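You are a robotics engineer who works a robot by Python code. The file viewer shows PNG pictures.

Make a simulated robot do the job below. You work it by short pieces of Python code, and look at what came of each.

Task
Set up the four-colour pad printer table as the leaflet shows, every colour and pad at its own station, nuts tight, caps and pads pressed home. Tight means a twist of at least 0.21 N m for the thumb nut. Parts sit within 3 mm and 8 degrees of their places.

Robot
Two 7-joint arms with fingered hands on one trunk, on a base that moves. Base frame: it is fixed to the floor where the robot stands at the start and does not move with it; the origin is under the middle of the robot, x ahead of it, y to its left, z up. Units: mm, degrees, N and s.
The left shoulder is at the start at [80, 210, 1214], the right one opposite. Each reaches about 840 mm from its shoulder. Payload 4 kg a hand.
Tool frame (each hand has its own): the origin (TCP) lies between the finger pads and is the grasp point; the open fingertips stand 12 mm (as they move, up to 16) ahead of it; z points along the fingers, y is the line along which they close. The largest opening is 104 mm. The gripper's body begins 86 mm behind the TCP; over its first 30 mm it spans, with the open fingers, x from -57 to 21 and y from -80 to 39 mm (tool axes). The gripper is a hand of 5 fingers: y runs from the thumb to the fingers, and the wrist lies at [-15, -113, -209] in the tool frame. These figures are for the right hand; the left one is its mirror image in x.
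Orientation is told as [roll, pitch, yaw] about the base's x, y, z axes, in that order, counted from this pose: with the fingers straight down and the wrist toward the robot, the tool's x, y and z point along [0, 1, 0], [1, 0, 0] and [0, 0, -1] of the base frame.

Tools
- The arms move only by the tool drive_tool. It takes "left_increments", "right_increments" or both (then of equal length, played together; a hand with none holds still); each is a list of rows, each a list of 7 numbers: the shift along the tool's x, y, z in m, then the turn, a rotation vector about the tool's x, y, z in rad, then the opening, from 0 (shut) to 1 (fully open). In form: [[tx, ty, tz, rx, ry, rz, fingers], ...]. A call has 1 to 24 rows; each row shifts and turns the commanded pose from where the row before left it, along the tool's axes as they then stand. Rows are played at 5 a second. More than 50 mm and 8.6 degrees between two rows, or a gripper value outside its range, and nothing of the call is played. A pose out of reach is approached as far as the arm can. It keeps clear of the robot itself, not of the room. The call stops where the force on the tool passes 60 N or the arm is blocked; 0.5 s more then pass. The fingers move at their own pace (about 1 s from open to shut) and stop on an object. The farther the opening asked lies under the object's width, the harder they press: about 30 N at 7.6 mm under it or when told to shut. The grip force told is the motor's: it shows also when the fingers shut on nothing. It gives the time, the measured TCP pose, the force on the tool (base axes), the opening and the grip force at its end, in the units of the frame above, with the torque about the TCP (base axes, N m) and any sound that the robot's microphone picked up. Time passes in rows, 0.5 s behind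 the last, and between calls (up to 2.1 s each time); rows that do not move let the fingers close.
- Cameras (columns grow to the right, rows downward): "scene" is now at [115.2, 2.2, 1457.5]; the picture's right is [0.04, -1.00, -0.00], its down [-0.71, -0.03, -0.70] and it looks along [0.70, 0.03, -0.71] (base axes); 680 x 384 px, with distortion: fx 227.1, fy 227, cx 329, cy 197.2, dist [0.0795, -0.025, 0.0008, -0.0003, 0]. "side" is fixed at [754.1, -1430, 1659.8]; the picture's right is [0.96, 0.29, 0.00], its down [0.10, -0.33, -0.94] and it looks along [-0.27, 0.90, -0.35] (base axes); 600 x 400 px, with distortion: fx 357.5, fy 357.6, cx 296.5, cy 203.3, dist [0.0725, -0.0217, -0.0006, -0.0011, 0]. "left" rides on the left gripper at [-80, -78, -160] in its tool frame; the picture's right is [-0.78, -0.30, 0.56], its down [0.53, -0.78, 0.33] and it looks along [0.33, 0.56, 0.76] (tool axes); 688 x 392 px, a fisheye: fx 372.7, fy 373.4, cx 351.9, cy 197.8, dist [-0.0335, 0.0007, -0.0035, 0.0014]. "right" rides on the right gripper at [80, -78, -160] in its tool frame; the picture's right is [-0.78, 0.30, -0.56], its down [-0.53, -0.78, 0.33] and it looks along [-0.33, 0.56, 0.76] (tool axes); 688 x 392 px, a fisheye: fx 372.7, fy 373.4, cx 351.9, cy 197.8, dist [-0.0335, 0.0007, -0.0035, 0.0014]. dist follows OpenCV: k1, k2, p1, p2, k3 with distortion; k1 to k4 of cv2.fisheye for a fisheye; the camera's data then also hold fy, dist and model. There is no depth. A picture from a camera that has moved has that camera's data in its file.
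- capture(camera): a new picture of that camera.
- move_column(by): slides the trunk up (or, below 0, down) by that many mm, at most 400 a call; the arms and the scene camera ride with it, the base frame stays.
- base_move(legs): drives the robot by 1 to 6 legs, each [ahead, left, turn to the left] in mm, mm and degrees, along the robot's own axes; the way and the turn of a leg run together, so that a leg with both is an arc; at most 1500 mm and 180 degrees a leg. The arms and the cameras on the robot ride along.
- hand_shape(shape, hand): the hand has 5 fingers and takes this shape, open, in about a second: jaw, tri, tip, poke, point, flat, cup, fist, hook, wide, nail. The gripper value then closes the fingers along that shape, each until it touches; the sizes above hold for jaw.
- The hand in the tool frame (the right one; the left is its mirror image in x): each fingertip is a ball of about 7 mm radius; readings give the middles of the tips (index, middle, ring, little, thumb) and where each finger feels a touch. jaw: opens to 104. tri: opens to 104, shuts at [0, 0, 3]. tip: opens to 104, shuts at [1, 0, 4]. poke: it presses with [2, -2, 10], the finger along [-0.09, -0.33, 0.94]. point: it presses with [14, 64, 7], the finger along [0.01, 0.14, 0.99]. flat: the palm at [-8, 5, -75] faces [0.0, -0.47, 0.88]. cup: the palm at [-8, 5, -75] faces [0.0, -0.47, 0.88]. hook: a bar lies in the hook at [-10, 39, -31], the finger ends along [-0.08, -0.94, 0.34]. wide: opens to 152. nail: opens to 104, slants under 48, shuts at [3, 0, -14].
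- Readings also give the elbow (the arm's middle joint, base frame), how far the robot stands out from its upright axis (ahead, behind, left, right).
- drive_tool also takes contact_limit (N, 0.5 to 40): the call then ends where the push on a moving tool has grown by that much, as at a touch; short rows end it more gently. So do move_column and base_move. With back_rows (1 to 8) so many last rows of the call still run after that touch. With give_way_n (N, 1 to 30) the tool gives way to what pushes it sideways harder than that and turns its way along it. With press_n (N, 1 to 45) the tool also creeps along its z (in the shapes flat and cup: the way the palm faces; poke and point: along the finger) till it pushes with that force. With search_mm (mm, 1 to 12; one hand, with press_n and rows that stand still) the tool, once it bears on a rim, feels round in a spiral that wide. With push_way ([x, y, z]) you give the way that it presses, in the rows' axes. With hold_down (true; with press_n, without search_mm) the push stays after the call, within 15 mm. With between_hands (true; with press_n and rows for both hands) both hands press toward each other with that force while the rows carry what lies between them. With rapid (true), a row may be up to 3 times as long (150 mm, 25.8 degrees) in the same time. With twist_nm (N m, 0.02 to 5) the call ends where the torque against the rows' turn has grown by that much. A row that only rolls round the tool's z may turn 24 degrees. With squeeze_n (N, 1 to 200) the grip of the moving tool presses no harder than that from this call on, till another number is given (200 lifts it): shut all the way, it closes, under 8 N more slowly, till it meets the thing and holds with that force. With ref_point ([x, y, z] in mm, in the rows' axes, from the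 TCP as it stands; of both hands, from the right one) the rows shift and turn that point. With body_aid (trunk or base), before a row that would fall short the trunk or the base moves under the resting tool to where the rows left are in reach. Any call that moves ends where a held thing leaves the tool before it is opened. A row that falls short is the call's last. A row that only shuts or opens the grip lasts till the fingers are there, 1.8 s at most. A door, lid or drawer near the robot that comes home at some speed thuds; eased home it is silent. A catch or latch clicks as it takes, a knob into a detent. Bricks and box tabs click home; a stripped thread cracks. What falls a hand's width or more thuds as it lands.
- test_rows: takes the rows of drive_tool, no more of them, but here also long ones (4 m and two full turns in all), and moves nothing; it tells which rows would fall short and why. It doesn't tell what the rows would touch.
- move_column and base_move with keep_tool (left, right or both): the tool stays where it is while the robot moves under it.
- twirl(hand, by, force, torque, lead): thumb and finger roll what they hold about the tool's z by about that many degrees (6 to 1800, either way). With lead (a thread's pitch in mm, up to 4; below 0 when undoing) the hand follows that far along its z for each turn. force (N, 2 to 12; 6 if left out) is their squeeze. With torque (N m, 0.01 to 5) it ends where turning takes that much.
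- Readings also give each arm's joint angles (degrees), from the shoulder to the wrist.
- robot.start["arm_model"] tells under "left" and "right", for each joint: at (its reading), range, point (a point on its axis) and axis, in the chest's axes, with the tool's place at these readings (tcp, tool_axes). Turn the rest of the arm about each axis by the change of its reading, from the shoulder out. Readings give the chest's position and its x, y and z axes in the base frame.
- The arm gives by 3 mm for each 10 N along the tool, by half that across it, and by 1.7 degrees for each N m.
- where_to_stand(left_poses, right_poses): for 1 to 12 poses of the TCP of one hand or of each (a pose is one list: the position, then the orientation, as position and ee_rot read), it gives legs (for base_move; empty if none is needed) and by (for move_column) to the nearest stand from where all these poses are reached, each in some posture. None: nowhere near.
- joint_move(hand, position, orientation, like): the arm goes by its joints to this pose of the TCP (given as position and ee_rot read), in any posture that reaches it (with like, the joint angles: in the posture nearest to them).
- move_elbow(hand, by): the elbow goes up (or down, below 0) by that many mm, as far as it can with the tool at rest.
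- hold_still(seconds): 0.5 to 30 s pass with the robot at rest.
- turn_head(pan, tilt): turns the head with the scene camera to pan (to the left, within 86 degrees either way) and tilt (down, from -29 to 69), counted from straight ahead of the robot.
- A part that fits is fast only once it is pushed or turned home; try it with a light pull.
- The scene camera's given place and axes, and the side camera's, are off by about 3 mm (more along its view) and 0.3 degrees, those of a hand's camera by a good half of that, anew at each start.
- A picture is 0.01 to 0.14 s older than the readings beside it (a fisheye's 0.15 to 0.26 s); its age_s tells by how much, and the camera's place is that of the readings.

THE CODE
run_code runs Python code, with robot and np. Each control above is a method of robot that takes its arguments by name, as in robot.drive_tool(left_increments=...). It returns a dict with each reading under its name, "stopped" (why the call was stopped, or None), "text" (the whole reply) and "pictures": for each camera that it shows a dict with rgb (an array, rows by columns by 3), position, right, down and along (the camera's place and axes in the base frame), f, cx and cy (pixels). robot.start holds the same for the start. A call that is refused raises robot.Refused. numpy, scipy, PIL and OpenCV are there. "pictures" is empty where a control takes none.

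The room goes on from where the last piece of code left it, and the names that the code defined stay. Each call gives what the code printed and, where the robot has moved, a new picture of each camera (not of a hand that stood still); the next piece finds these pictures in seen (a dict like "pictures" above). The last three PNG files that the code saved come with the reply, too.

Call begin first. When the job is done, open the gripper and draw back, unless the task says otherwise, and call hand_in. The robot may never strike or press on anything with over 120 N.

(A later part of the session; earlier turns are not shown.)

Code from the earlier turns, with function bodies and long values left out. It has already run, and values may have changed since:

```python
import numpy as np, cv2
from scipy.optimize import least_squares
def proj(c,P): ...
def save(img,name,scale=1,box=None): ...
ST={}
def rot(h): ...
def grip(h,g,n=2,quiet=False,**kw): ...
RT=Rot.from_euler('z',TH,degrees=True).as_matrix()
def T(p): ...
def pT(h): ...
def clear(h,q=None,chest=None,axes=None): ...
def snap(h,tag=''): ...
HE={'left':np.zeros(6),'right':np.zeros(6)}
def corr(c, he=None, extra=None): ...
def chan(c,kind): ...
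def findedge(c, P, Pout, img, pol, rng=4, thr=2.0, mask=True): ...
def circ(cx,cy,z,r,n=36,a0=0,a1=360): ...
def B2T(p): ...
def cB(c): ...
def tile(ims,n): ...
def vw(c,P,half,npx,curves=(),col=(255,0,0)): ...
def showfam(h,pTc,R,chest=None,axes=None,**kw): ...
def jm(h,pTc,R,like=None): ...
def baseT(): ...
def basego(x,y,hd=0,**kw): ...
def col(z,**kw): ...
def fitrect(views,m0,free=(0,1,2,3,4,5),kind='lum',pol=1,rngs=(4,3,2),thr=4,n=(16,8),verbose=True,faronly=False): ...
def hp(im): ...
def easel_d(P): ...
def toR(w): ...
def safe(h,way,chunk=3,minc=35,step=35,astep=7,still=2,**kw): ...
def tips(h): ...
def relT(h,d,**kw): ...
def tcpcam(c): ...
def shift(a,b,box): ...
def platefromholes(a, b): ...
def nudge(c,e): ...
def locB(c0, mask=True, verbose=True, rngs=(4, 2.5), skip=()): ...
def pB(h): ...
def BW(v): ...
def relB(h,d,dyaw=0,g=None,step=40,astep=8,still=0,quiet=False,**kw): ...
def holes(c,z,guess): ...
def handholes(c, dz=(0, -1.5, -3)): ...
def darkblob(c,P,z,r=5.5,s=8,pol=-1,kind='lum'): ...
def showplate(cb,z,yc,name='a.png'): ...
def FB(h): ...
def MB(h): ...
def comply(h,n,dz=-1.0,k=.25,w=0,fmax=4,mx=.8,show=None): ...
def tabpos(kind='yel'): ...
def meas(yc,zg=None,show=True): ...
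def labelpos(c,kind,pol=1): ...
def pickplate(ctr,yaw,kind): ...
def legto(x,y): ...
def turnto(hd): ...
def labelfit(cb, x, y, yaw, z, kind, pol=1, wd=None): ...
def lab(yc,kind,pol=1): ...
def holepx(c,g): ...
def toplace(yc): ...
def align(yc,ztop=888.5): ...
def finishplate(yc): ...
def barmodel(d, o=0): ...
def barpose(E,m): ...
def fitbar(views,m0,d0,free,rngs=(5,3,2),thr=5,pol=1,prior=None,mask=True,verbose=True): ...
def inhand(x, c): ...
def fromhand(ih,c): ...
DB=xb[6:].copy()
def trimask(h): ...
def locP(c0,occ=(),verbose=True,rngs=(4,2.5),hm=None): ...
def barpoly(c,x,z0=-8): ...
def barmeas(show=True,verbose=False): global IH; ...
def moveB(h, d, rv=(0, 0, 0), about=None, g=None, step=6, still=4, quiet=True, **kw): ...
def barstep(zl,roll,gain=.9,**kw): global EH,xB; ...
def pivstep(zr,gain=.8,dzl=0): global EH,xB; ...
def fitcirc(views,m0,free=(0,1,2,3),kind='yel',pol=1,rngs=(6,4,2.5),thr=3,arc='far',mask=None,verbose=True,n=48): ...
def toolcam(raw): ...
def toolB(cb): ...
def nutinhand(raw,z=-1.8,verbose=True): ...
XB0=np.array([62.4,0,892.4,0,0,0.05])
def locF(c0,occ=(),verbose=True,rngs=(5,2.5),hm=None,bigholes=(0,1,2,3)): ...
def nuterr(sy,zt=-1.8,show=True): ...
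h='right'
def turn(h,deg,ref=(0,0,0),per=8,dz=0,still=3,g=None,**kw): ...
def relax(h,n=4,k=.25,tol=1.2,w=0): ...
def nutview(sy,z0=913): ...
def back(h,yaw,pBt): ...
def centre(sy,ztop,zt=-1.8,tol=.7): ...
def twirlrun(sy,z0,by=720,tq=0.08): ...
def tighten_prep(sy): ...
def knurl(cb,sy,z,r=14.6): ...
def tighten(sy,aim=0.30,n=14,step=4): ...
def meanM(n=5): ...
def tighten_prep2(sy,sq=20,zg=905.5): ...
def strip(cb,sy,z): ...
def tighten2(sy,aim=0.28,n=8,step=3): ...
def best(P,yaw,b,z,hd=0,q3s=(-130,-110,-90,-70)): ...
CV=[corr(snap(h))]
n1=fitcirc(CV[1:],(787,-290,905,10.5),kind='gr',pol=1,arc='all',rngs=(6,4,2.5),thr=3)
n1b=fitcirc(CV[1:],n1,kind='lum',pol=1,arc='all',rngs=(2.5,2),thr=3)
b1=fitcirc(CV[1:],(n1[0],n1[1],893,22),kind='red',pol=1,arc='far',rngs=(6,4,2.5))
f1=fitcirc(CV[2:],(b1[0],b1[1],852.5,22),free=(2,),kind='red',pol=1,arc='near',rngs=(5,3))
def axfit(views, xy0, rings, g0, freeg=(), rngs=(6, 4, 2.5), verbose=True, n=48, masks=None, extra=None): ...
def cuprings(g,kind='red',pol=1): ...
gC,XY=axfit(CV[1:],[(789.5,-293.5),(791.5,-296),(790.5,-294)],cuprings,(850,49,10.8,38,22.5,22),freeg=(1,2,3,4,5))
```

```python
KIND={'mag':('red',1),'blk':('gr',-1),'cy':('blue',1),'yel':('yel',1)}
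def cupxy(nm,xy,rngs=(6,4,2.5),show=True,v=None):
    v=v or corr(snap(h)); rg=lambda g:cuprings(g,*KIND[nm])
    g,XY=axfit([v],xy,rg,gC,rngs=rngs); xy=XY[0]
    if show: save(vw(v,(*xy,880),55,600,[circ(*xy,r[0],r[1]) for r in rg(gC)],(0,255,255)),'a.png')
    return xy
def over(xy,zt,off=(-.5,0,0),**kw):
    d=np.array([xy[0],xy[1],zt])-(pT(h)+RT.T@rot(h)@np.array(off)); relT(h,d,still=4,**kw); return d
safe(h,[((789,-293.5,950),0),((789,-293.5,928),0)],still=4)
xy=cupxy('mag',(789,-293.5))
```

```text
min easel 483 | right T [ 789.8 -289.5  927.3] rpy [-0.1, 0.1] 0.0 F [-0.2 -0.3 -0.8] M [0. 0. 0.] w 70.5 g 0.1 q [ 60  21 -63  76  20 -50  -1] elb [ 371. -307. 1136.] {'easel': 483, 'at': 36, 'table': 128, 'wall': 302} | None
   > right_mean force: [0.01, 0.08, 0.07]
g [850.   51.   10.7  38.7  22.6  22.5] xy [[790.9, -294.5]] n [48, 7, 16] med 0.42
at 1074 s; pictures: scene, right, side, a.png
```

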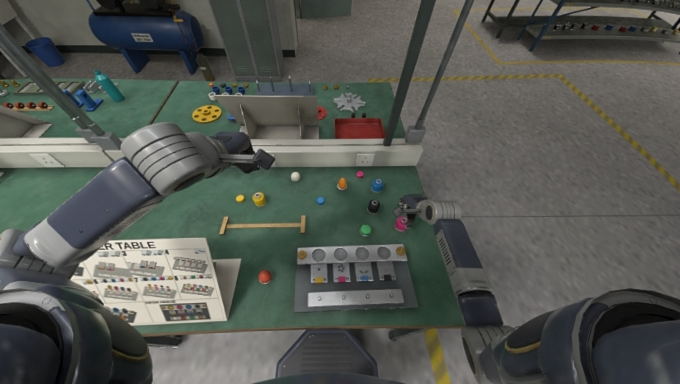

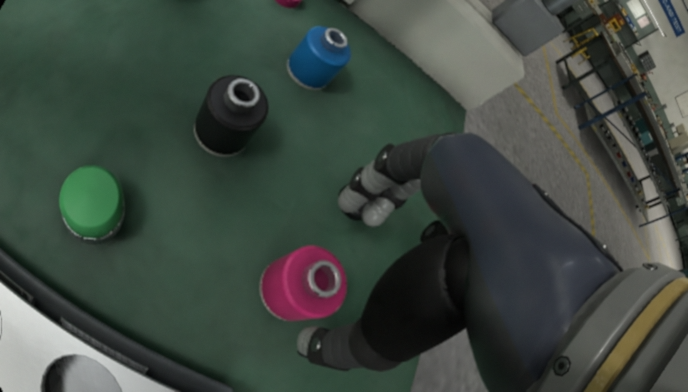

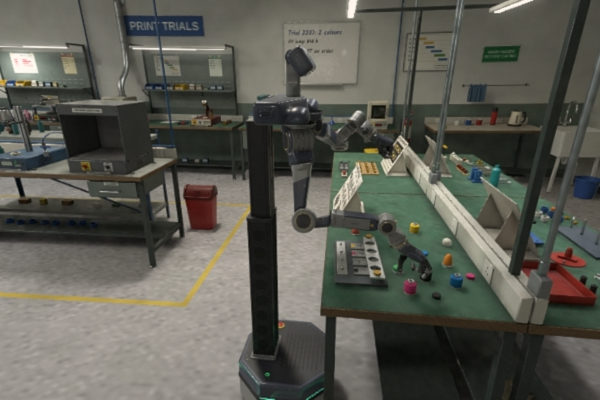

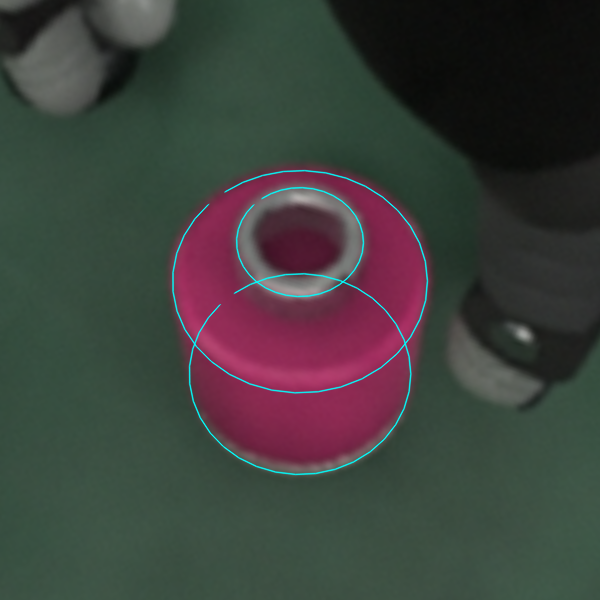

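```python
over(xy,905,step=8,contact_limit=3); xy=cupxy('mag',xy,show=False)
over(xy,884,step=8,contact_limit=3); xy=cupxy('mag',xy); print(xy-pT(h)[:2])
```

```text
right T [ 789.4 -291.9  905.9] rpy [-0.1, 0.1] 0.0 F [-0.9  0.7  0.6] M [-0.01  0.   -0.04] w 70.5 g 0.1 q [ 59  21 -62  72  20 -45  -2] elb [ 374. -306. 1139.] {'easel': 485, 'at': 36, 'table': 107, 'wall': 298} | None
   > right_mean force: [-0.11, -0.26, 0.37]
g [850.   51.   10.7  38.7  22.6  22.5] xy [[788.7, -294.8]] n [48, 7, 16] med 0.39
right T [ 790.4 -295.6  882.5] rpy [-0.1, 0.1] 0.0 F [-0.2 -0.4  0. ] M [-0.01  0.03  0.  ] w 70.5 g 0.1 q [ 58  21 -62  67  22 -41  -4] elb [ 379. -307. 1139.] {'easel': 487, 'at': 36, 'table': 83, 'wall': 295} | None
   > right_mean force: [-0.09, -0.18, -0.21]
g [850.   51.   10.7  38.7  22.6  22.5] xy [[790.2, -293.6]] n [28, 4, 16] med 0.38
[-0.19  1.99]
at 1077 s; pictures: scene, right, side, a.png
```

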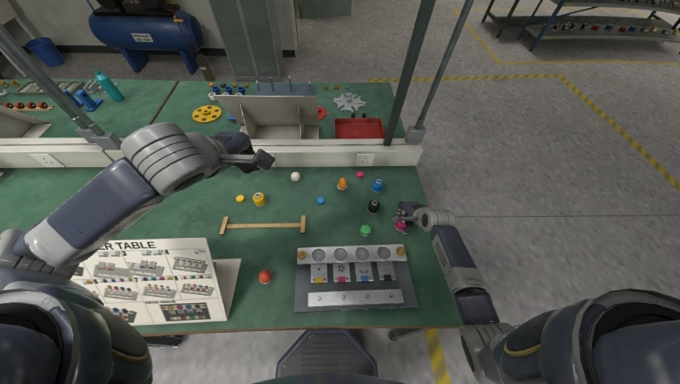

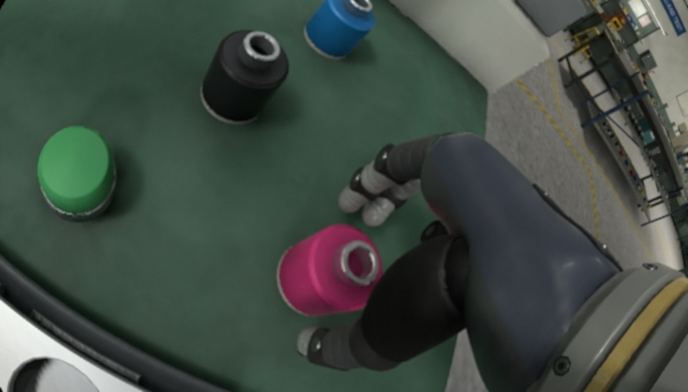

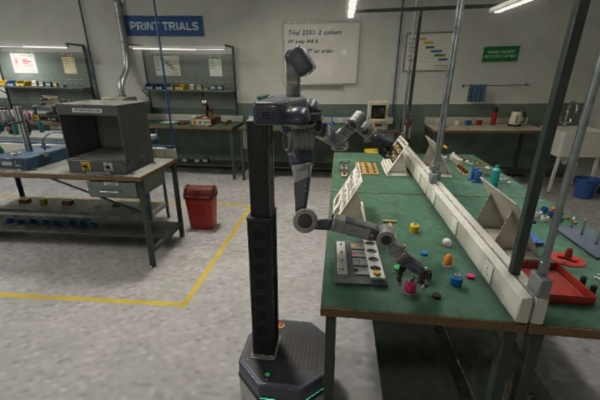

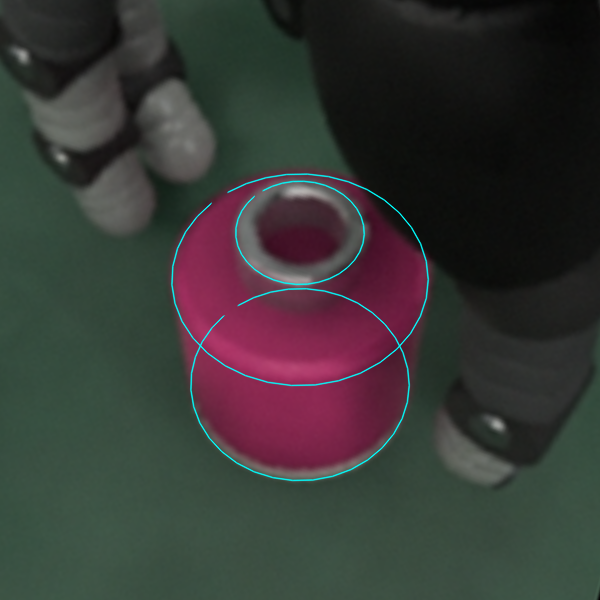

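```python
over(xy,883.5,quiet=True); xy=cupxy('mag',xy,show=False); print(xy-pT(h)[:2],pT(h))
grip(h,0.5,n=2,quiet=True,squeeze_n=10); grip(h,0.0,n=7)
xy=cupxy('mag',xy,show=False); zc=pT(h)[2]-850; print(xy-pT(h)[:2],zc)
relT(h,(0,0,20),step=4,still=4)
def flip(c):
    # tool frame camera -> a frame with z up (x=tool y, y=tool x, z=-tool z)
    M=np.array([[0,1,0],[1,0,0],[0,0,-1.]]); d=dict(c)
    for k in('position','right','down','along'): d[k]=M@c[k]
    return d
MF=np.array([[0,1,0],[1,0,0],[0,0,-1.]])
def cupinhand(raw,nm,zc,show=False):
    c=flip(toolcam(raw)); g=gC.copy(); g[0]=-zc
    rg=lambda g:cuprings(g,*KIND[nm])
    _,A=axfit([c],(0,0),lambda g:rg(g)[:1],g,masks=[lambda uv:uv[:,0]<380],verbose=False)
    _,Bq=axfit([c],A[0],lambda g:rg(g)[2:],g,masks=[lambda uv:uv[:,1]<305],verbose=False,n=96,rngs=(4,2.5))
    if show: save(vw(c,(0,0,-10),45,600,[circ(*A[0],*rg(g)[0][:2]),circ(*Bq[0],*rg(g)[2][:2])],(0,255,255)),'b.png')
    print('neck',A[0],'foot',Bq[0]); return A[0],Bq[0]
cupinhand(snap(h),'mag',zc,True)
```

```text
g [850.   51.   10.7  38.7  22.6  22.5] xy [[790.3, -294.6]] n [22, 2, 16] med 0.25
[ 0.79 -1.9 ] [ 789.46 -292.74  882.8 ]
right T [ 789.5 -292.4  883.1] rpy [-0.1, 0.0] 0.0 F [ 0.3 -0.1  0. ] M [ 0.03 -0.04  0.01] w 38.3 g 10.1 q [ 58  21 -62  67  21 -41  -3] elb [ 377. -304. 1141.] {'easel': 484, 'at': 36, 'table': 83, 'wall': 296} | None
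   > right_mean force: [-0.1, 0.14, -0.11]
   > right_touch: [[6.3, 20.0, 3.5], [-9.2, 21.0, 4.3], -, -, [-0.1, -22.4, 2.6]]
g [850.   51.   10.7  38.7  22.6  22.5] xy [[790.3, -294.6]] n [20, 2, 16] med 0.32
[ 0.8  -2.13] 33.10000000000002
right T [ 788.2 -295.9  903.7] rpy [-0.1, 0.1] 0.0 F [-0.5 -0.4 -1.2] M [-0.   -0.02 -0.06] w 37.4 g 9.6 q [ 60  21 -64  72  21 -45  -3] elb [ 373. -304. 1137.] {'easel': 487, 'at': 36, 'table': 104, 'wall': 299} | None
   > right_mean force: [-0.07, -0.16, -1.4]
   > right_touch: [[6.2, 19.6, 3.9], [-8.8, 20.6, 3.9], -, -, [-0.6, -23.5, 3.5]]
neck [ 0.44 -1.72] foot [-0.06 -1.87]
at 1084 s; pictures: scene, right, side, b.png
```

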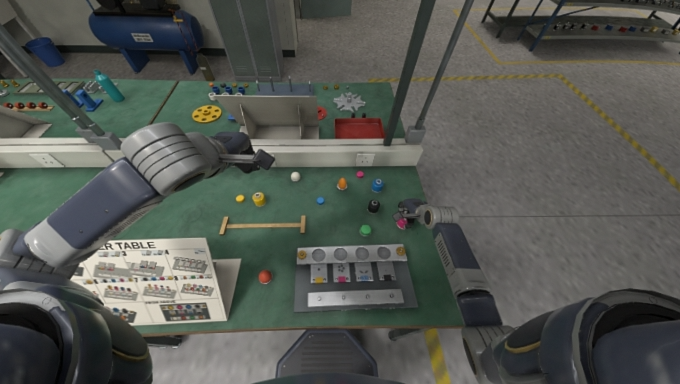

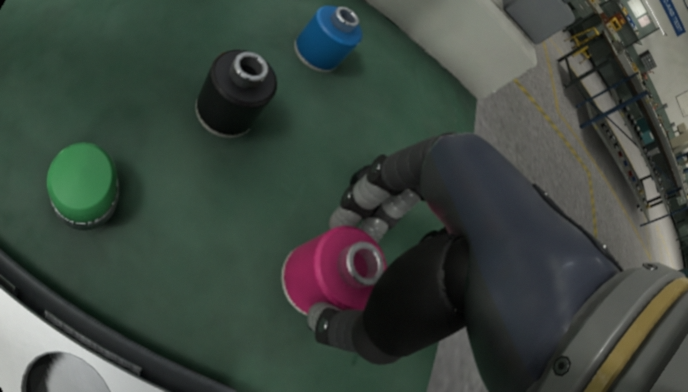

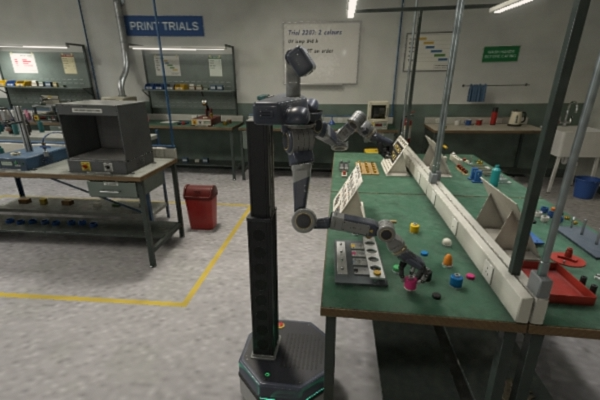

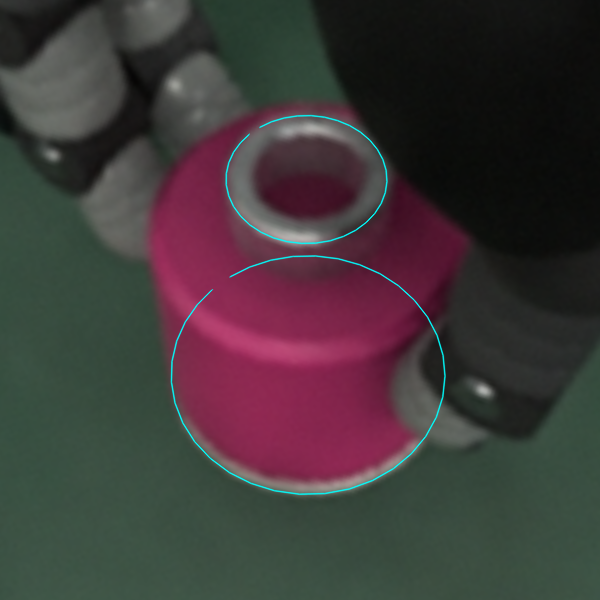

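```python
safe(h,[((788,-295,990),0)])
legto(200,40)
safe(h,[(B2T((62,38,985)),0),(B2T((62,38,945)),0)],still=4)
def cuppoly(c,p,R,zc,pad=0):
    P=np.vstack([circ(0,0,z,r+pad) for z,r in((-zc,23),(-zc+40,23),(-zc+52,11))])@MF.T@R.T+p
    return cv2.convexHull(proj(c,P).astype(np.float32))
def cupocc(c,y,ht=52):
    P=np.vstack([circ(62,y,z,r) for z,r in((892,23),(919,23),(878+ht,17))]); return cv2.convexHull(proj(c,P).astype(np.float32))
PLACED=[]
YS=[114,38,-38,-114]
print([np.round(b.mean(0),1) for b in barpose(barmodel(DB),XB0)[4:]],DB)
def cuperr(nm,y,zc,show=True):
    raw=snap(h); c0=cB(corr(raw)); p,R=toolB(c0)
    occ=[cuppoly(c0,p,R,zc,2)]+[cupocc(c0,yy) for yy in PLACED]
    cb=locF(raw,occ=occ,verbose=show); p,R=toolB(cb)
    nk,ft=cupinhand(raw,nm,zc)
    f=p+R@MF@np.r_[ft,-zc]; n=p+R@MF@np.r_[nk,-zc+gC[1]]
    HC=[b for b in barpose(barmodel(DB),XB0)[4:8]]; hc=min([b.mean(0) for b in HC],key=lambda c:abs(c[1]-y))
    e=f-hc; print('foot err',np.round(e,1),'tilt',np.round(np.degrees((n-f)[:2]/gC[1]),1),'F',np.round(FB(h),1),'w',ST['right_width'])
    if show: save(vw(cb,(62,y,900),50,700,barpose(barmodel(DB),XB0)+[circ(*f,22.5)],(0,255,255)),'a.png')
    return e
e=cuperr('mag',38,zc)
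```

```text
min easel 487 | right T [ 786.9 -293.6  990.4] rpy [0.0, 0.1] -0.1 F [-0.4 -0.2 -1.1] M [-0.01  0.03  0.  ] w 37.1 g 9.9 q [ 61  24 -61  86  21 -61   0] elb [ 375. -315. 1142.] {'easel': 487, 'at': 36, 'table': 190, 'wall': 322} | None
   > right_mean force: [-0.54, -0.19, -0.92]
   > right_touch: [[7.4, 20.1, 4.0], [-8.5, 20.3, 3.9], -, -, [-1.8, -23.2, 3.8]]
[202.76  40.2   -0.6 ] None
min easel 240 | right T [659.9 -49.6 943.3] rpy [0.0, 0.2] 0.0 F [ 0.3 -0.8 -1.7] M [-0.02  0.    0.02] w 36.4 g 10.1 q [ 46   3 -72  91 -14 -59  29] elb [ 275. -195. 1121.] {'easel': 240, 'at': 36, 'table': 142, 'wall': 429} | None
   > right_mean force: [0.31, 0.09, -1.57]
   > right_touch: [[7.3, 20.1, 4.0], [-7.5, 19.8, 4.0], -, -, [-1.0, -23.2, 3.7]]
[array([  63.1, -114.2,  892.4]), array([ 63. , -38.1, 892.4]), array([ 62.9,  38.1, 892.4]), array([ 62.9, 114.2, 892.4]), array([  62.8, -170.2,  892.4]), array([ 62.5, 170.2, 892.4])] [375.89  58.21  23.    76.15   4.61 170.22]
locF [-0.88  0.39 -0.76  0.04 -0.02  0.12] [(3, 16), (5, 3), (7, 3), (8, 10), (10, 9), (11, 9), (15, 9), (24, 38), (25, 25), (27, 11), (28, 9), (30, 13), (31, 14)] med 0.25
neck [-0.9  -1.43] foot [-0.24 -1.9 ]
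foot err [-0.3 -3.7 16.9] tilt [-0.7  0.4] F [ 0.3  0.  -1.6] w 36.4
at 1090 s; pictures: scene, right, left, side, a.png
```

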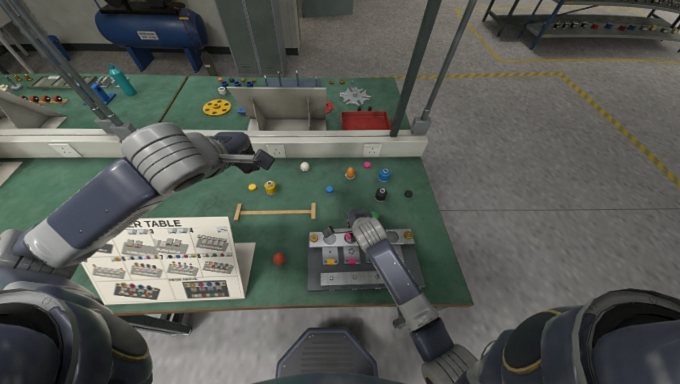

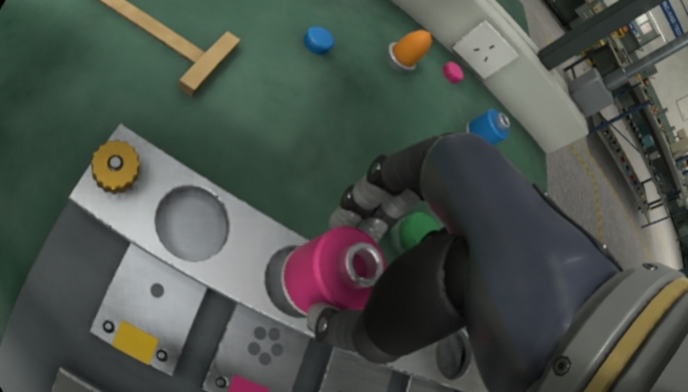

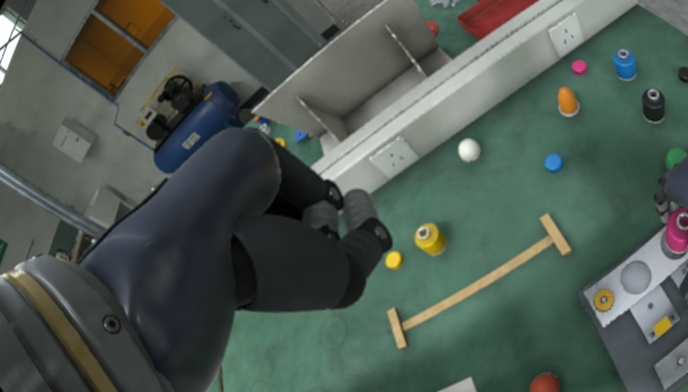

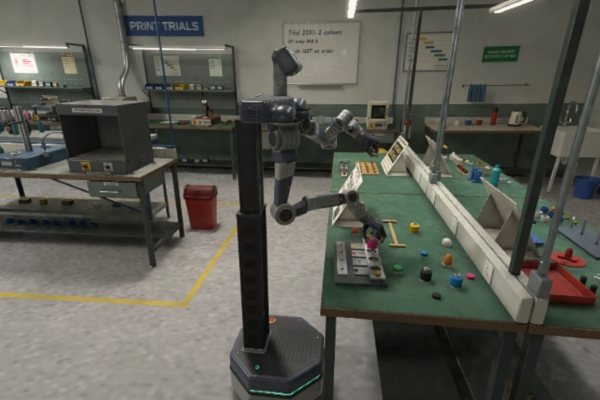

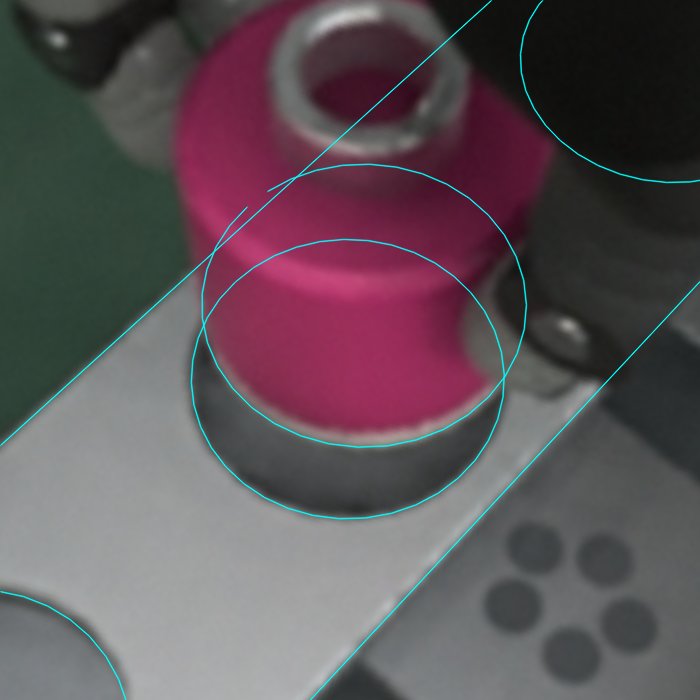

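```python
def cuperr2(y,zc,ft,show=True):
    raw=snap(h); c0=cB(corr(raw)); p,R=toolB(c0)
    occ=[cuppoly(c0,p,R,zc,2)]+[cupocc(c0,yy) for yy in PLACED]
    cb=locF(raw,occ=occ,verbose=False); p,R=toolB(cb)
    f=p+R@MF@np.r_[ft,-zc]
    hc=min([b.mean(0) for b in barpose(barmodel(DB),XB0)[4:8]],key=lambda c:abs(c[1]-y))
    e=f-hc; print('foot err',np.round(e,1),'F',np.round(FB(h),1),'w',ST['right_width'])
    if show: save(vw(cb,(62,y,900),50,700,barpose(barmodel(DB),XB0)+[circ(*f,22.5)],(0,255,255)),'a.png')
    return e
relB(h,np.array([0,0,8])-e,step=5,still=4,quiet=True,contact_limit=3)
nk,ft=cupinhand(snap(h),'mag',zc)
for i in range(4):
    e=cuperr2(38,zc,ft)
    if np.abs(e[:2]).max()<.6 and e[2]<3.5: break
    relB(h,np.array([0,0,2.5])-e,step=3,still=4,quiet=True,contact_limit=3)
```

```text
neck [-0.88 -1.42] foot [-0.31 -1.94]
foot err [ 1.2 -0.7  9.1] F [-0.3 -0.2 -1.4] w 36.4
foot err [0.5 0.  2.1] F [ 0.1  0.  -1.3] w 36.4
at 1093 s; pictures: scene, right, side, a.png
```

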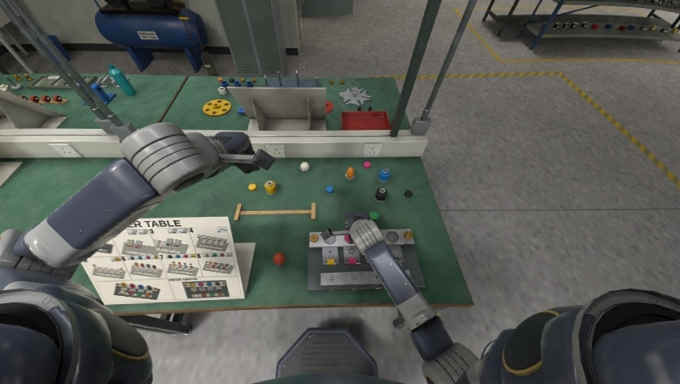

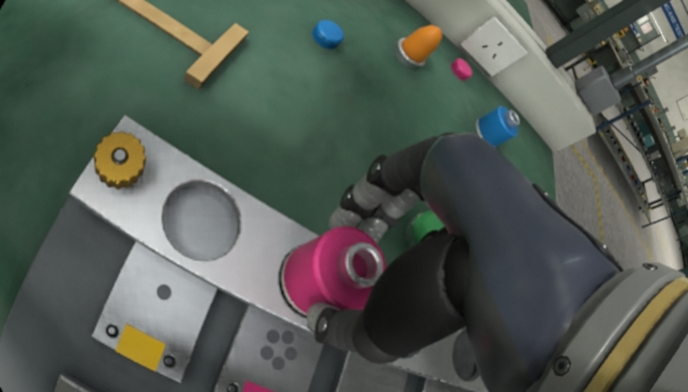

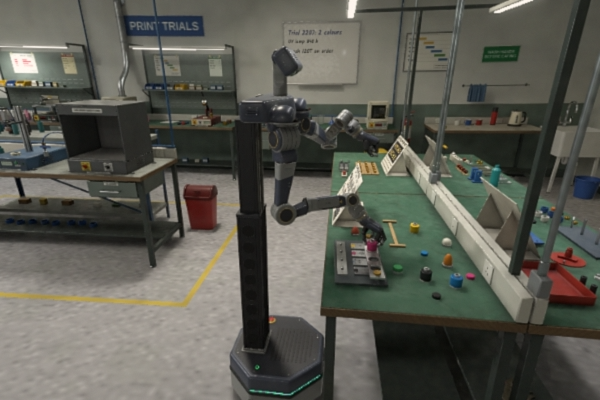

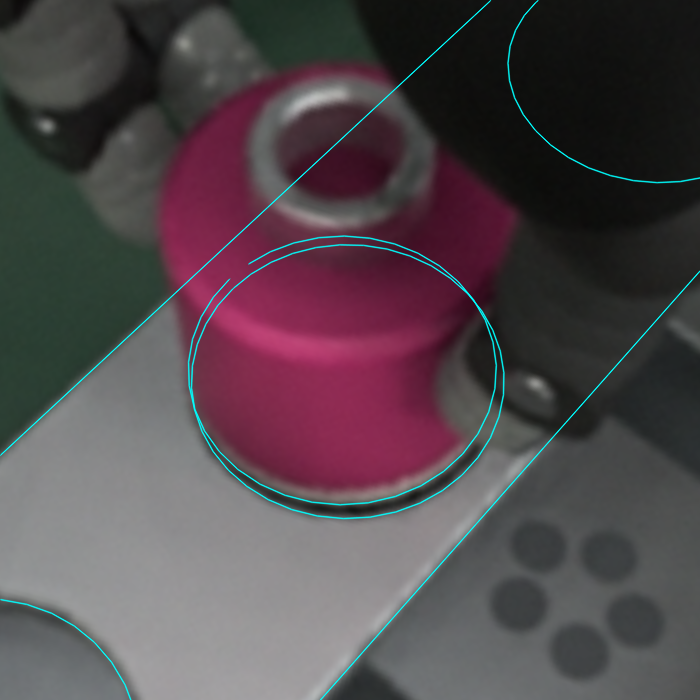

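```python
relB(h,(-.4,0,-1.2),still=3,quiet=True)
comply(h,5,dz=-1.0,w=1.4,fmax=2.2)
e=cuperr2(38,zc,ft)
if FB(h)[2]+1.4<2.2:
    comply(h,10,dz=-1.6,w=1.4,fmax=2.2); e=cuperr2(38,zc,ft)
```

```text
0 [ 63.7  39.3 926.6] F [-0.4  0.5 -1.2] M [ 0.04  0.01 -0.01] w 36.7  
1 [ 63.6  38.8 923.9] F [ 0.  -0.  -1.2] M [-0.02  0.01 -0.01] w 36.7  
2 [ 63.8  38.5 923.9] F [-0.1  0.  -1. ] M [ 0.03 -0.01  0.01] w 36.7  
3 [ 63.1  38.8 921.8] F [-0.1  0.1 -1.4] M [-0.02  0.01  0.  ] w 36.7  
4 [ 62.8  38.4 922.3] F [ 0.8  0.1 -1.2] M [ 0.    0.   -0.02] w 36.7  
foot err [-0.6 -0.1 -5. ] F [ 0.8  0.1 -1.2] w 36.7
0 [ 62.3  39.4 919.1] F [ 2.1  0.3 -0.6] M [ 0.01 -0.04 -0.01] w 36.7  
1 [ 63.8  40.3 919.1] F [ 0.4 -0.3 -1.4] M [-0.01 -0.01 -0.01] w 36.7  
2 [ 61.7  38.5 917.7] F [ 1.4 -0.1 -1.2] M [ 0.   -0.04  0.03] w 36.2  
3 [ 62.9  39.7 915.7] F [ 0.4 -0.3 -1.1] M [-0.04 -0.02  0.02] w 36.1  
4 [ 63.3  39.9 913.9] F [-0. -0. -1.] M [-0.02  0.01  0.01] w 36.1  
5 [ 63.3  38.9 910.9] F [ 0.3  0.  -1.1] M [0.   0.   0.03] w 36.1  
6 [ 62.9  38.2 911.5] F [ 1.4  0.1 -1. ] M [ 0.02 -0.01  0.03] w 36.2  
7 [ 63.4  38.3 910.1] F [ 0.3 -0.3  1.2] M [-0.02  0.04 -0.01] w 36.1  
bears 2.58
foot err [ -0.5  -0.4 -15.7] F [ 0.3 -0.3  1.2] w 36.1
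at 1109 s; pictures: scene, right, side, a.png
```

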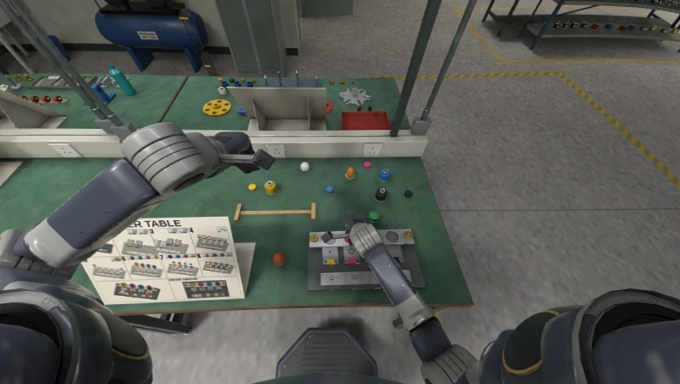

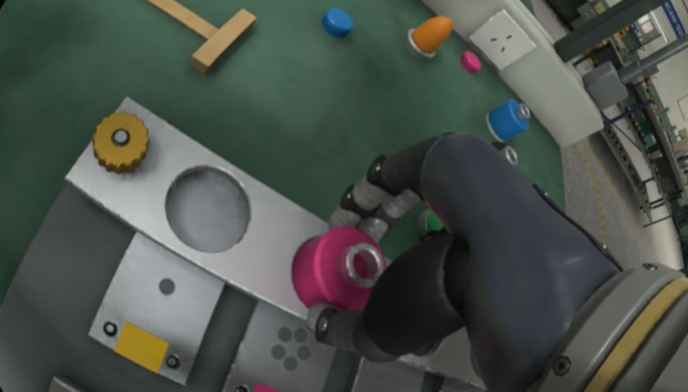

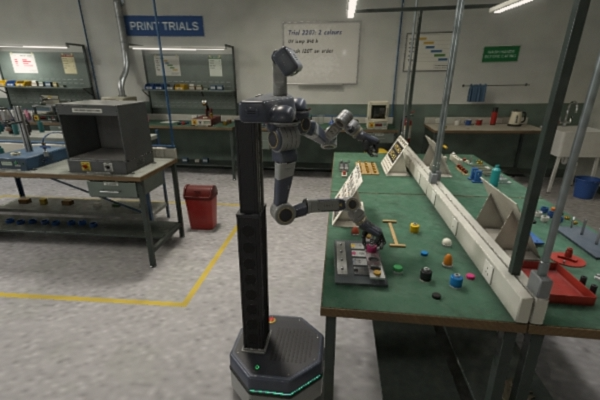

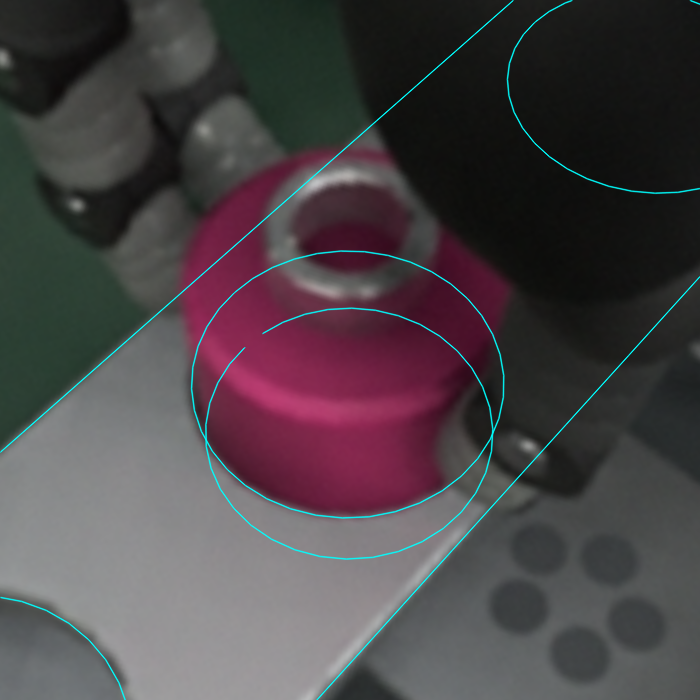

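```python
def release(g=0.62,up=70):
    grip(h,g,n=4,quiet=True); print('after opening F',np.round(FB(h),1),ST.get('right_touch'))
    relB(h,(0,0,30),step=10,quiet=True); relB(h,(0,0,up-30),still=2,quiet=True)
release(); PLACED.append(38)
grip(h,0.66,n=1,quiet=True)
safe(h,[((760,-130,1010),0)])
col(1385); print(clear('left'))
safe(h,[((866,-192,965),0),((866,-192,930),0)],still=4)
xy=cupxy('blk',(868,-193.7),rngs=(9,6,4,2.5))
```

```text
after opening F [0.4 0.2 0.8] [[7.1, 18.9, 4.5], [-7.9, 19.3, 2.7], None, None, [-0.9, -23.1, 3.6]]
min easel 302 | right T [ 760.2 -133.7 1010.4] rpy [0.0, 0.2] 0.0 F [0.  0.1 0. ] M [-0.01  0.03  0.  ] w 72.3 g 0.1 q [ 39  30 -63  85  12 -65  26] elb [ 378. -278. 1157.] {'easel': 327, 'at': 36, 'table': 206, 'wall': 353} | None
   > right_mean force: [0.2, 0.09, -0.07]
chest [195.3, 75.5, 1387.9] None
{'easel': 158, 'at': 35, 'table': 304, 'wall': 559}
min easel 388 | right T [ 867.1 -190.5  931. ] rpy [0.1, -0.1] 0.0 F [ 0.3  0.5 -0.1] M [0.01 0.02 0.  ] w 72.3 g 0.0 q [ 25  46 -54  48  27 -45  16] elb [ 460. -278. 1171.] {'easel': 405, 'at': 36, 'table': 132, 'wall': 227} | None
   > right_mean force: [0.0, -0.01, -0.28]
g [850.   51.   10.7  38.7  22.6  22.5] xy [[867.6, -194.9]] n [48, 8, 16] med 0.42
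at 1120 s; pictures: scene, right, left, side, a.png
```

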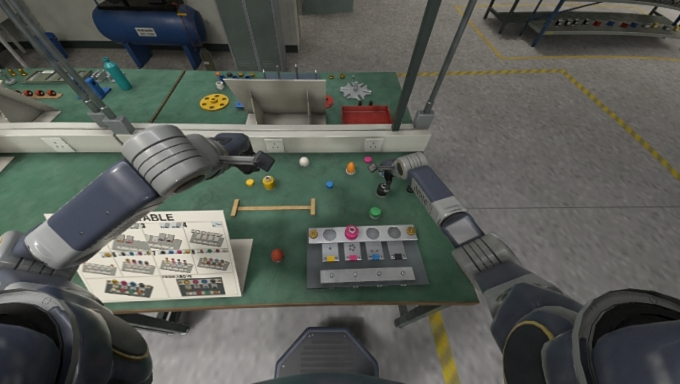

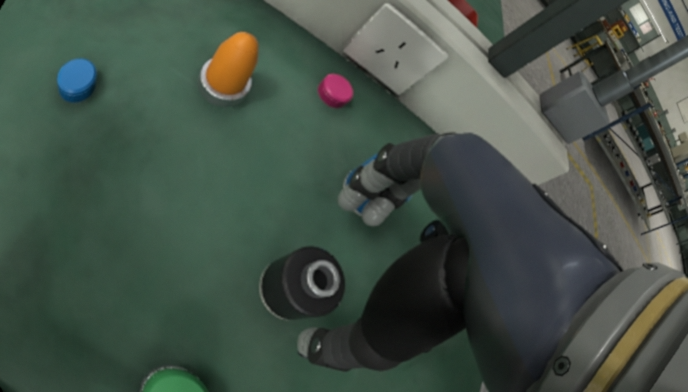

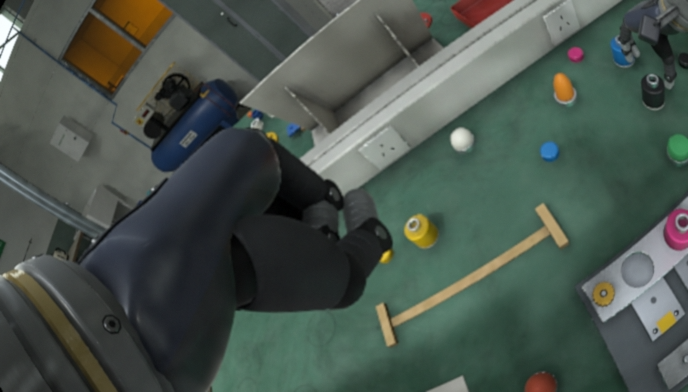

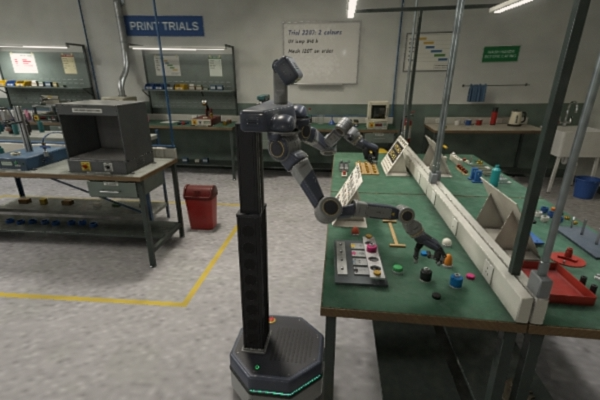

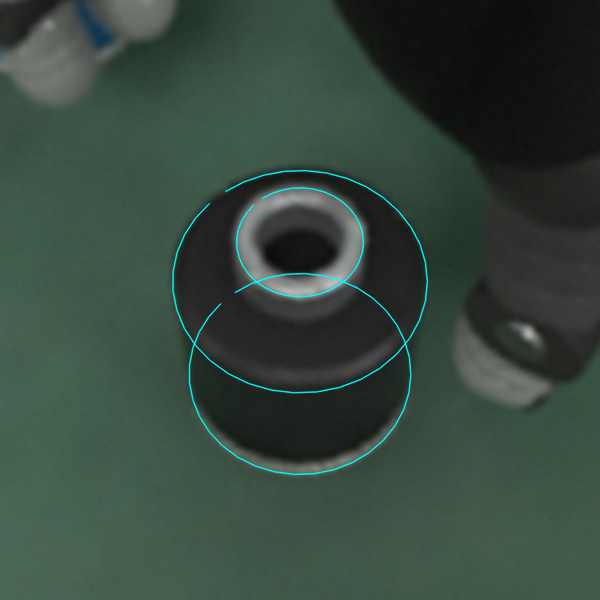

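```python
def pickcup(nm,xy):
    over(xy,906,step=8,contact_limit=3,quiet=True); assert not ST['stopped']
    x2=cupxy(nm,xy,show=False); assert np.abs(x2-xy).max()<5; xy=x2
    over(xy,884,step=8,contact_limit=3,quiet=True); assert not ST['stopped']
    for i in range(2):
        xy=cupxy(nm,xy,show=False); d=np.r_[xy,883.5]-(pT(h)+RT.T@rot(h)@[-.5,0,0]); print('off',d)
        assert np.abs(d).max()<6
        if np.abs(d[:2]).max()<1.6: break
        relT(h,d*.8,still=4,quiet=True)
    grip(h,0.5,n=2,quiet=True,squeeze_n=10); grip(h,0.0,n=7)
    zc=pT(h)[2]-850
    relT(h,(0,0,20),step=4,still=4)
    nk,ft=cupinhand(snap(h),nm,zc,True); print('zc',zc)
    return zc
zc=pickcup('blk',xy)
```

```text
g [850.   51.   10.7  38.7  22.6  22.5] xy [[869.0, -195.3]] n [48, 7, 16] med 0.48
g [850.   51.   10.7  38.7  22.6  22.5] xy [[868.8, -194.1]] n [26, 2, 16] med 0.38
off [-1.36  1.7  -0.4 ]
g [850.   51.   10.7  38.7  22.6  22.5] xy [[868.5, -195.5]] n [24, 3, 16] med 0.24
off [ 1.03 -0.84  0.2 ]
right T [ 867.7 -194.2  883.4] rpy [0.1, -0.1] 0.0 F [ 0.1 -1.1  0.1] M [-0.   -0.02  0.  ] w 38.9 g 9.7 q [ 22  46 -55  37  30 -36  14] elb [ 466. -268. 1169.] {'easel': 408, 'at': 36, 'table': 84, 'wall': 216} | None
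   > right_mean force: [0.02, 0.18, 0.14]
   > right_touch: [[7.5, 21.1, 4.1], [-7.0, 21.4, 4.7], -, -, [0.2, -22.3, 3.7]]
right T [ 868.1 -194.9  903.2] rpy [0.1, -0.1] 0.0 F [ 0.3  0.  -2.2] M [ 0.01 -0.01  0.  ] w 38.7 g 10.1 q [ 24  46 -55  42  28 -40  15] elb [ 458. -272. 1170.] {'easel': 409, 'at': 36, 'table': 104, 'wall': 220} | None
   > right_mean force: [-0.01, -0.11, -1.62]
   > right_touch: [[6.6, 21.0, 4.2], [-7.7, 22.0, 2.9], -, -, [-0.2, -22.3, 3.5]]
neck [ 1.09 -0.94] foot [ 0.7  -0.67]
zc 33.39999999999998
at 1130 s; pictures: scene, right, side, b.png
```

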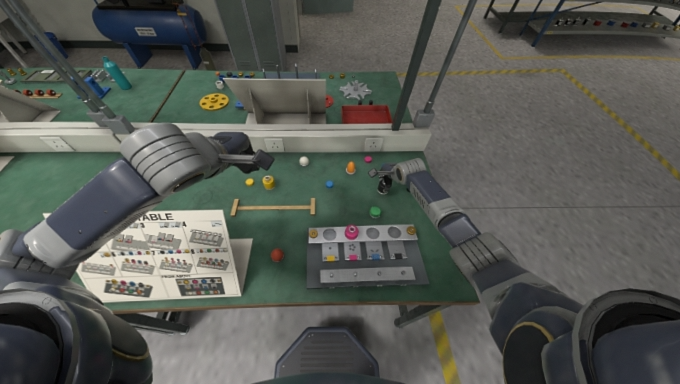

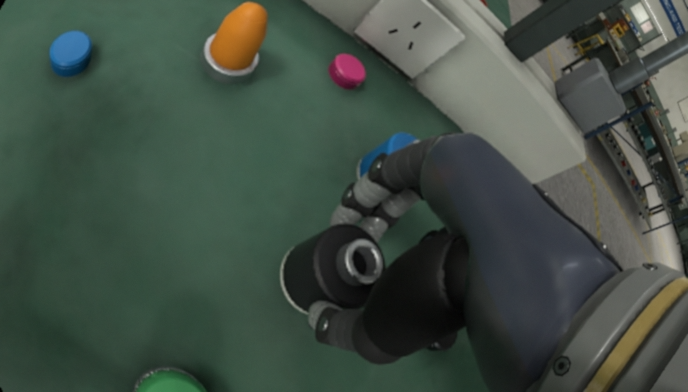

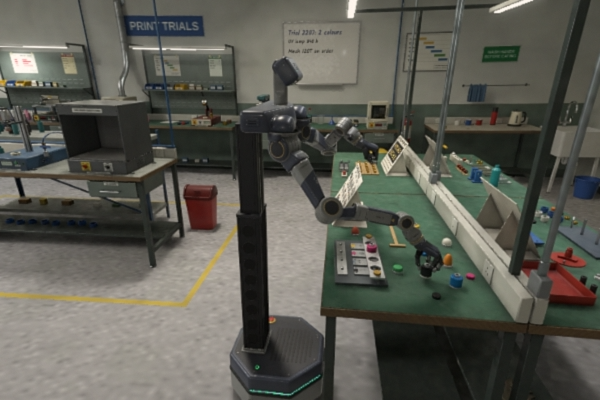

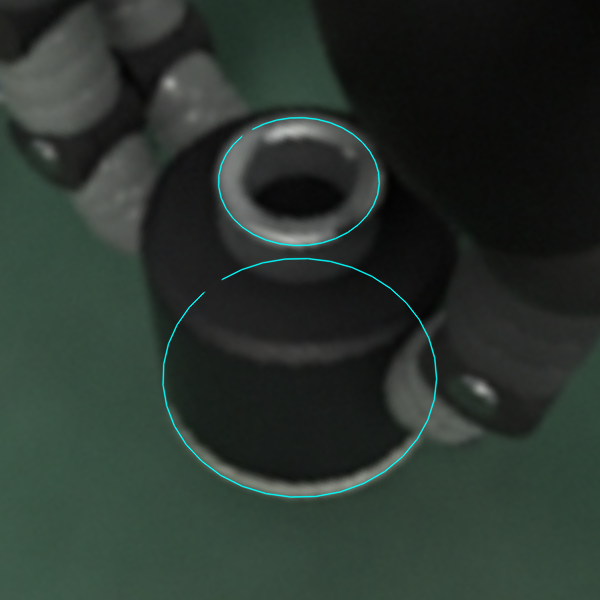

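```python
def aligncup(nm,y,zc):
    e=cuperr(nm,y,zc,show=False); assert np.abs(e[:2]).max()<10
    relB(h,np.array([0,0,9])-e,step=5,still=4,quiet=True,contact_limit=3)
    nk,ft=cupinhand(snap(h),nm,zc)
    for i in range(5):
        e=cuperr2(y,zc,ft)
        if np.abs(e[:2]).max()<.6 and e[2]<3.5: break
        relB(h,np.array([0,0,2.5])-e,step=3,still=4,quiet=True,contact_limit=3)
    return e,ft
safe(h,[((868,-195,985),0),(B2T((62,-114,985)),0),(B2T((62,-114,945)),0)],still=4)
e,ft=aligncup('blk',-114,zc)
```

```text
min easel 388 | right T [ 661.6 -198.2  945.9] rpy [0.1, -0.2] 0.0 F [-0.4  0.4 -1.2] M [ 0.03  0.   -0.02] w 36.5 g 9.6 q [ 78  -2 -68 100   6 -63 -12] elb [ 256. -156. 1086.] {'easel': 388, 'at': 36, 'table': 145, 'wall': 429} | None
   > right_mean force: [-0.07, 0.42, -1.45]
   > right_touch: [[8.5, 21.1, 4.4], [-6.9, 21.8, 4.2], -, -, [-0.5, -21.4, 3.7]]
neck [ 0.31 -0.35] foot [ 0.46 -0.55]
foot err [-3.1  1.3 19.2] tilt [-0.7  0.1] F [ 0.   0.4 -1.4] w 36.5
neck [ 0.33 -0.32] foot [ 0.48 -0.55]
foot err [ 0.5 -0.7  9.2] F [ 0.1  0.1 -1.1] w 36.5
foot err [0.  0.7 1.6] F [-0.3  0.1 -1.1] w 36.5
foot err [-0.3  0.5  3. ] F [-0.   0.1 -1.6] w 37.6
at 1140 s; pictures: scene, right, side, a.png
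```

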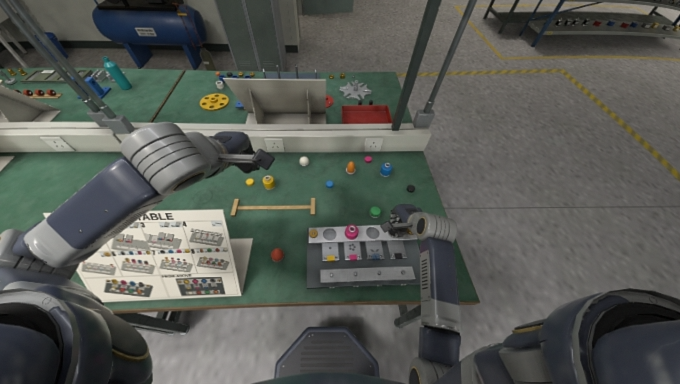

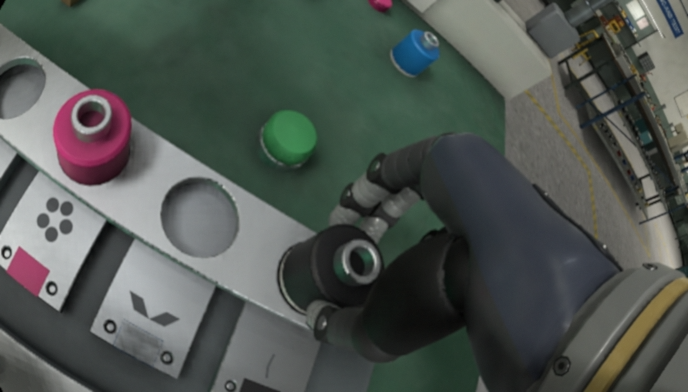

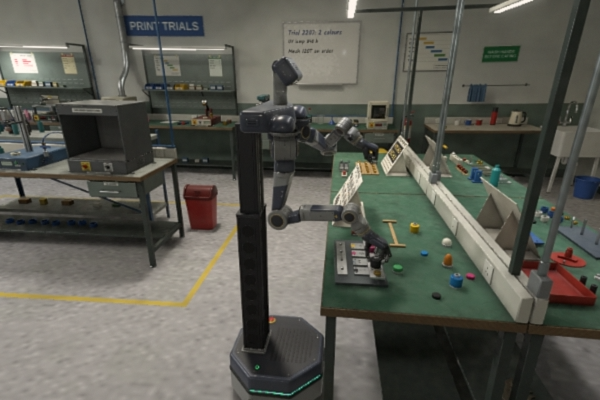

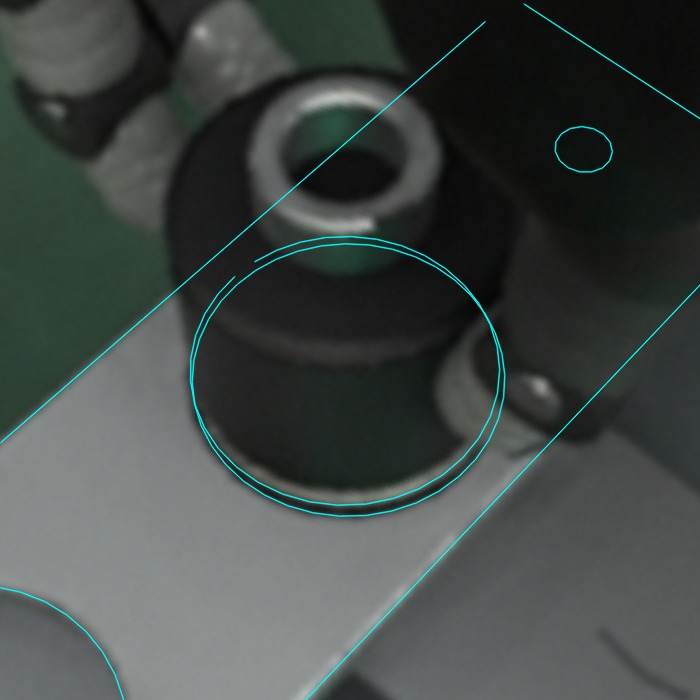

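```python
def insertcup(y,zc,ft,e):
    relB(h,(-e[0]*.7,-e[1]*.7,-1.5),still=3,quiet=True)
    comply(h,5,dz=-1.1,w=1.4,fmax=2.2)
    e=cuperr2(y,zc,ft)
    if FB(h)[2]+1.4<2.2:
        comply(h,10,dz=-1.7,w=1.4,fmax=2.2); e=cuperr2(y,zc,ft)
    return e
e=insertcup(-114,zc,ft,e)
```

```text
0 [  63.3 -113.2  925.3] F [ 0.   0.1 -1.3] M [0.03 0.04 0.  ] w 36.2  
1 [  63.4 -114.2  924.7] F [-0.3 -0.2 -1.4] M [-0.    0.04  0.01] w 36.2  
2 [  64.4 -115.3  924.1] F [-0.8 -0.2  0.7] M [-0.   -0.02 -0.01] w 37.8  
3 [  63.7 -113.6  923.8] F [-1.6  0.9  1.3] M [-0.    0.03 -0.02] w 37.8  
bears 2.73
foot err [ 1.   1.1 -2.7] F [-1.6  0.9  1.3] w 37.8
at 1145 s; pictures: scene, right, side, a.png
```

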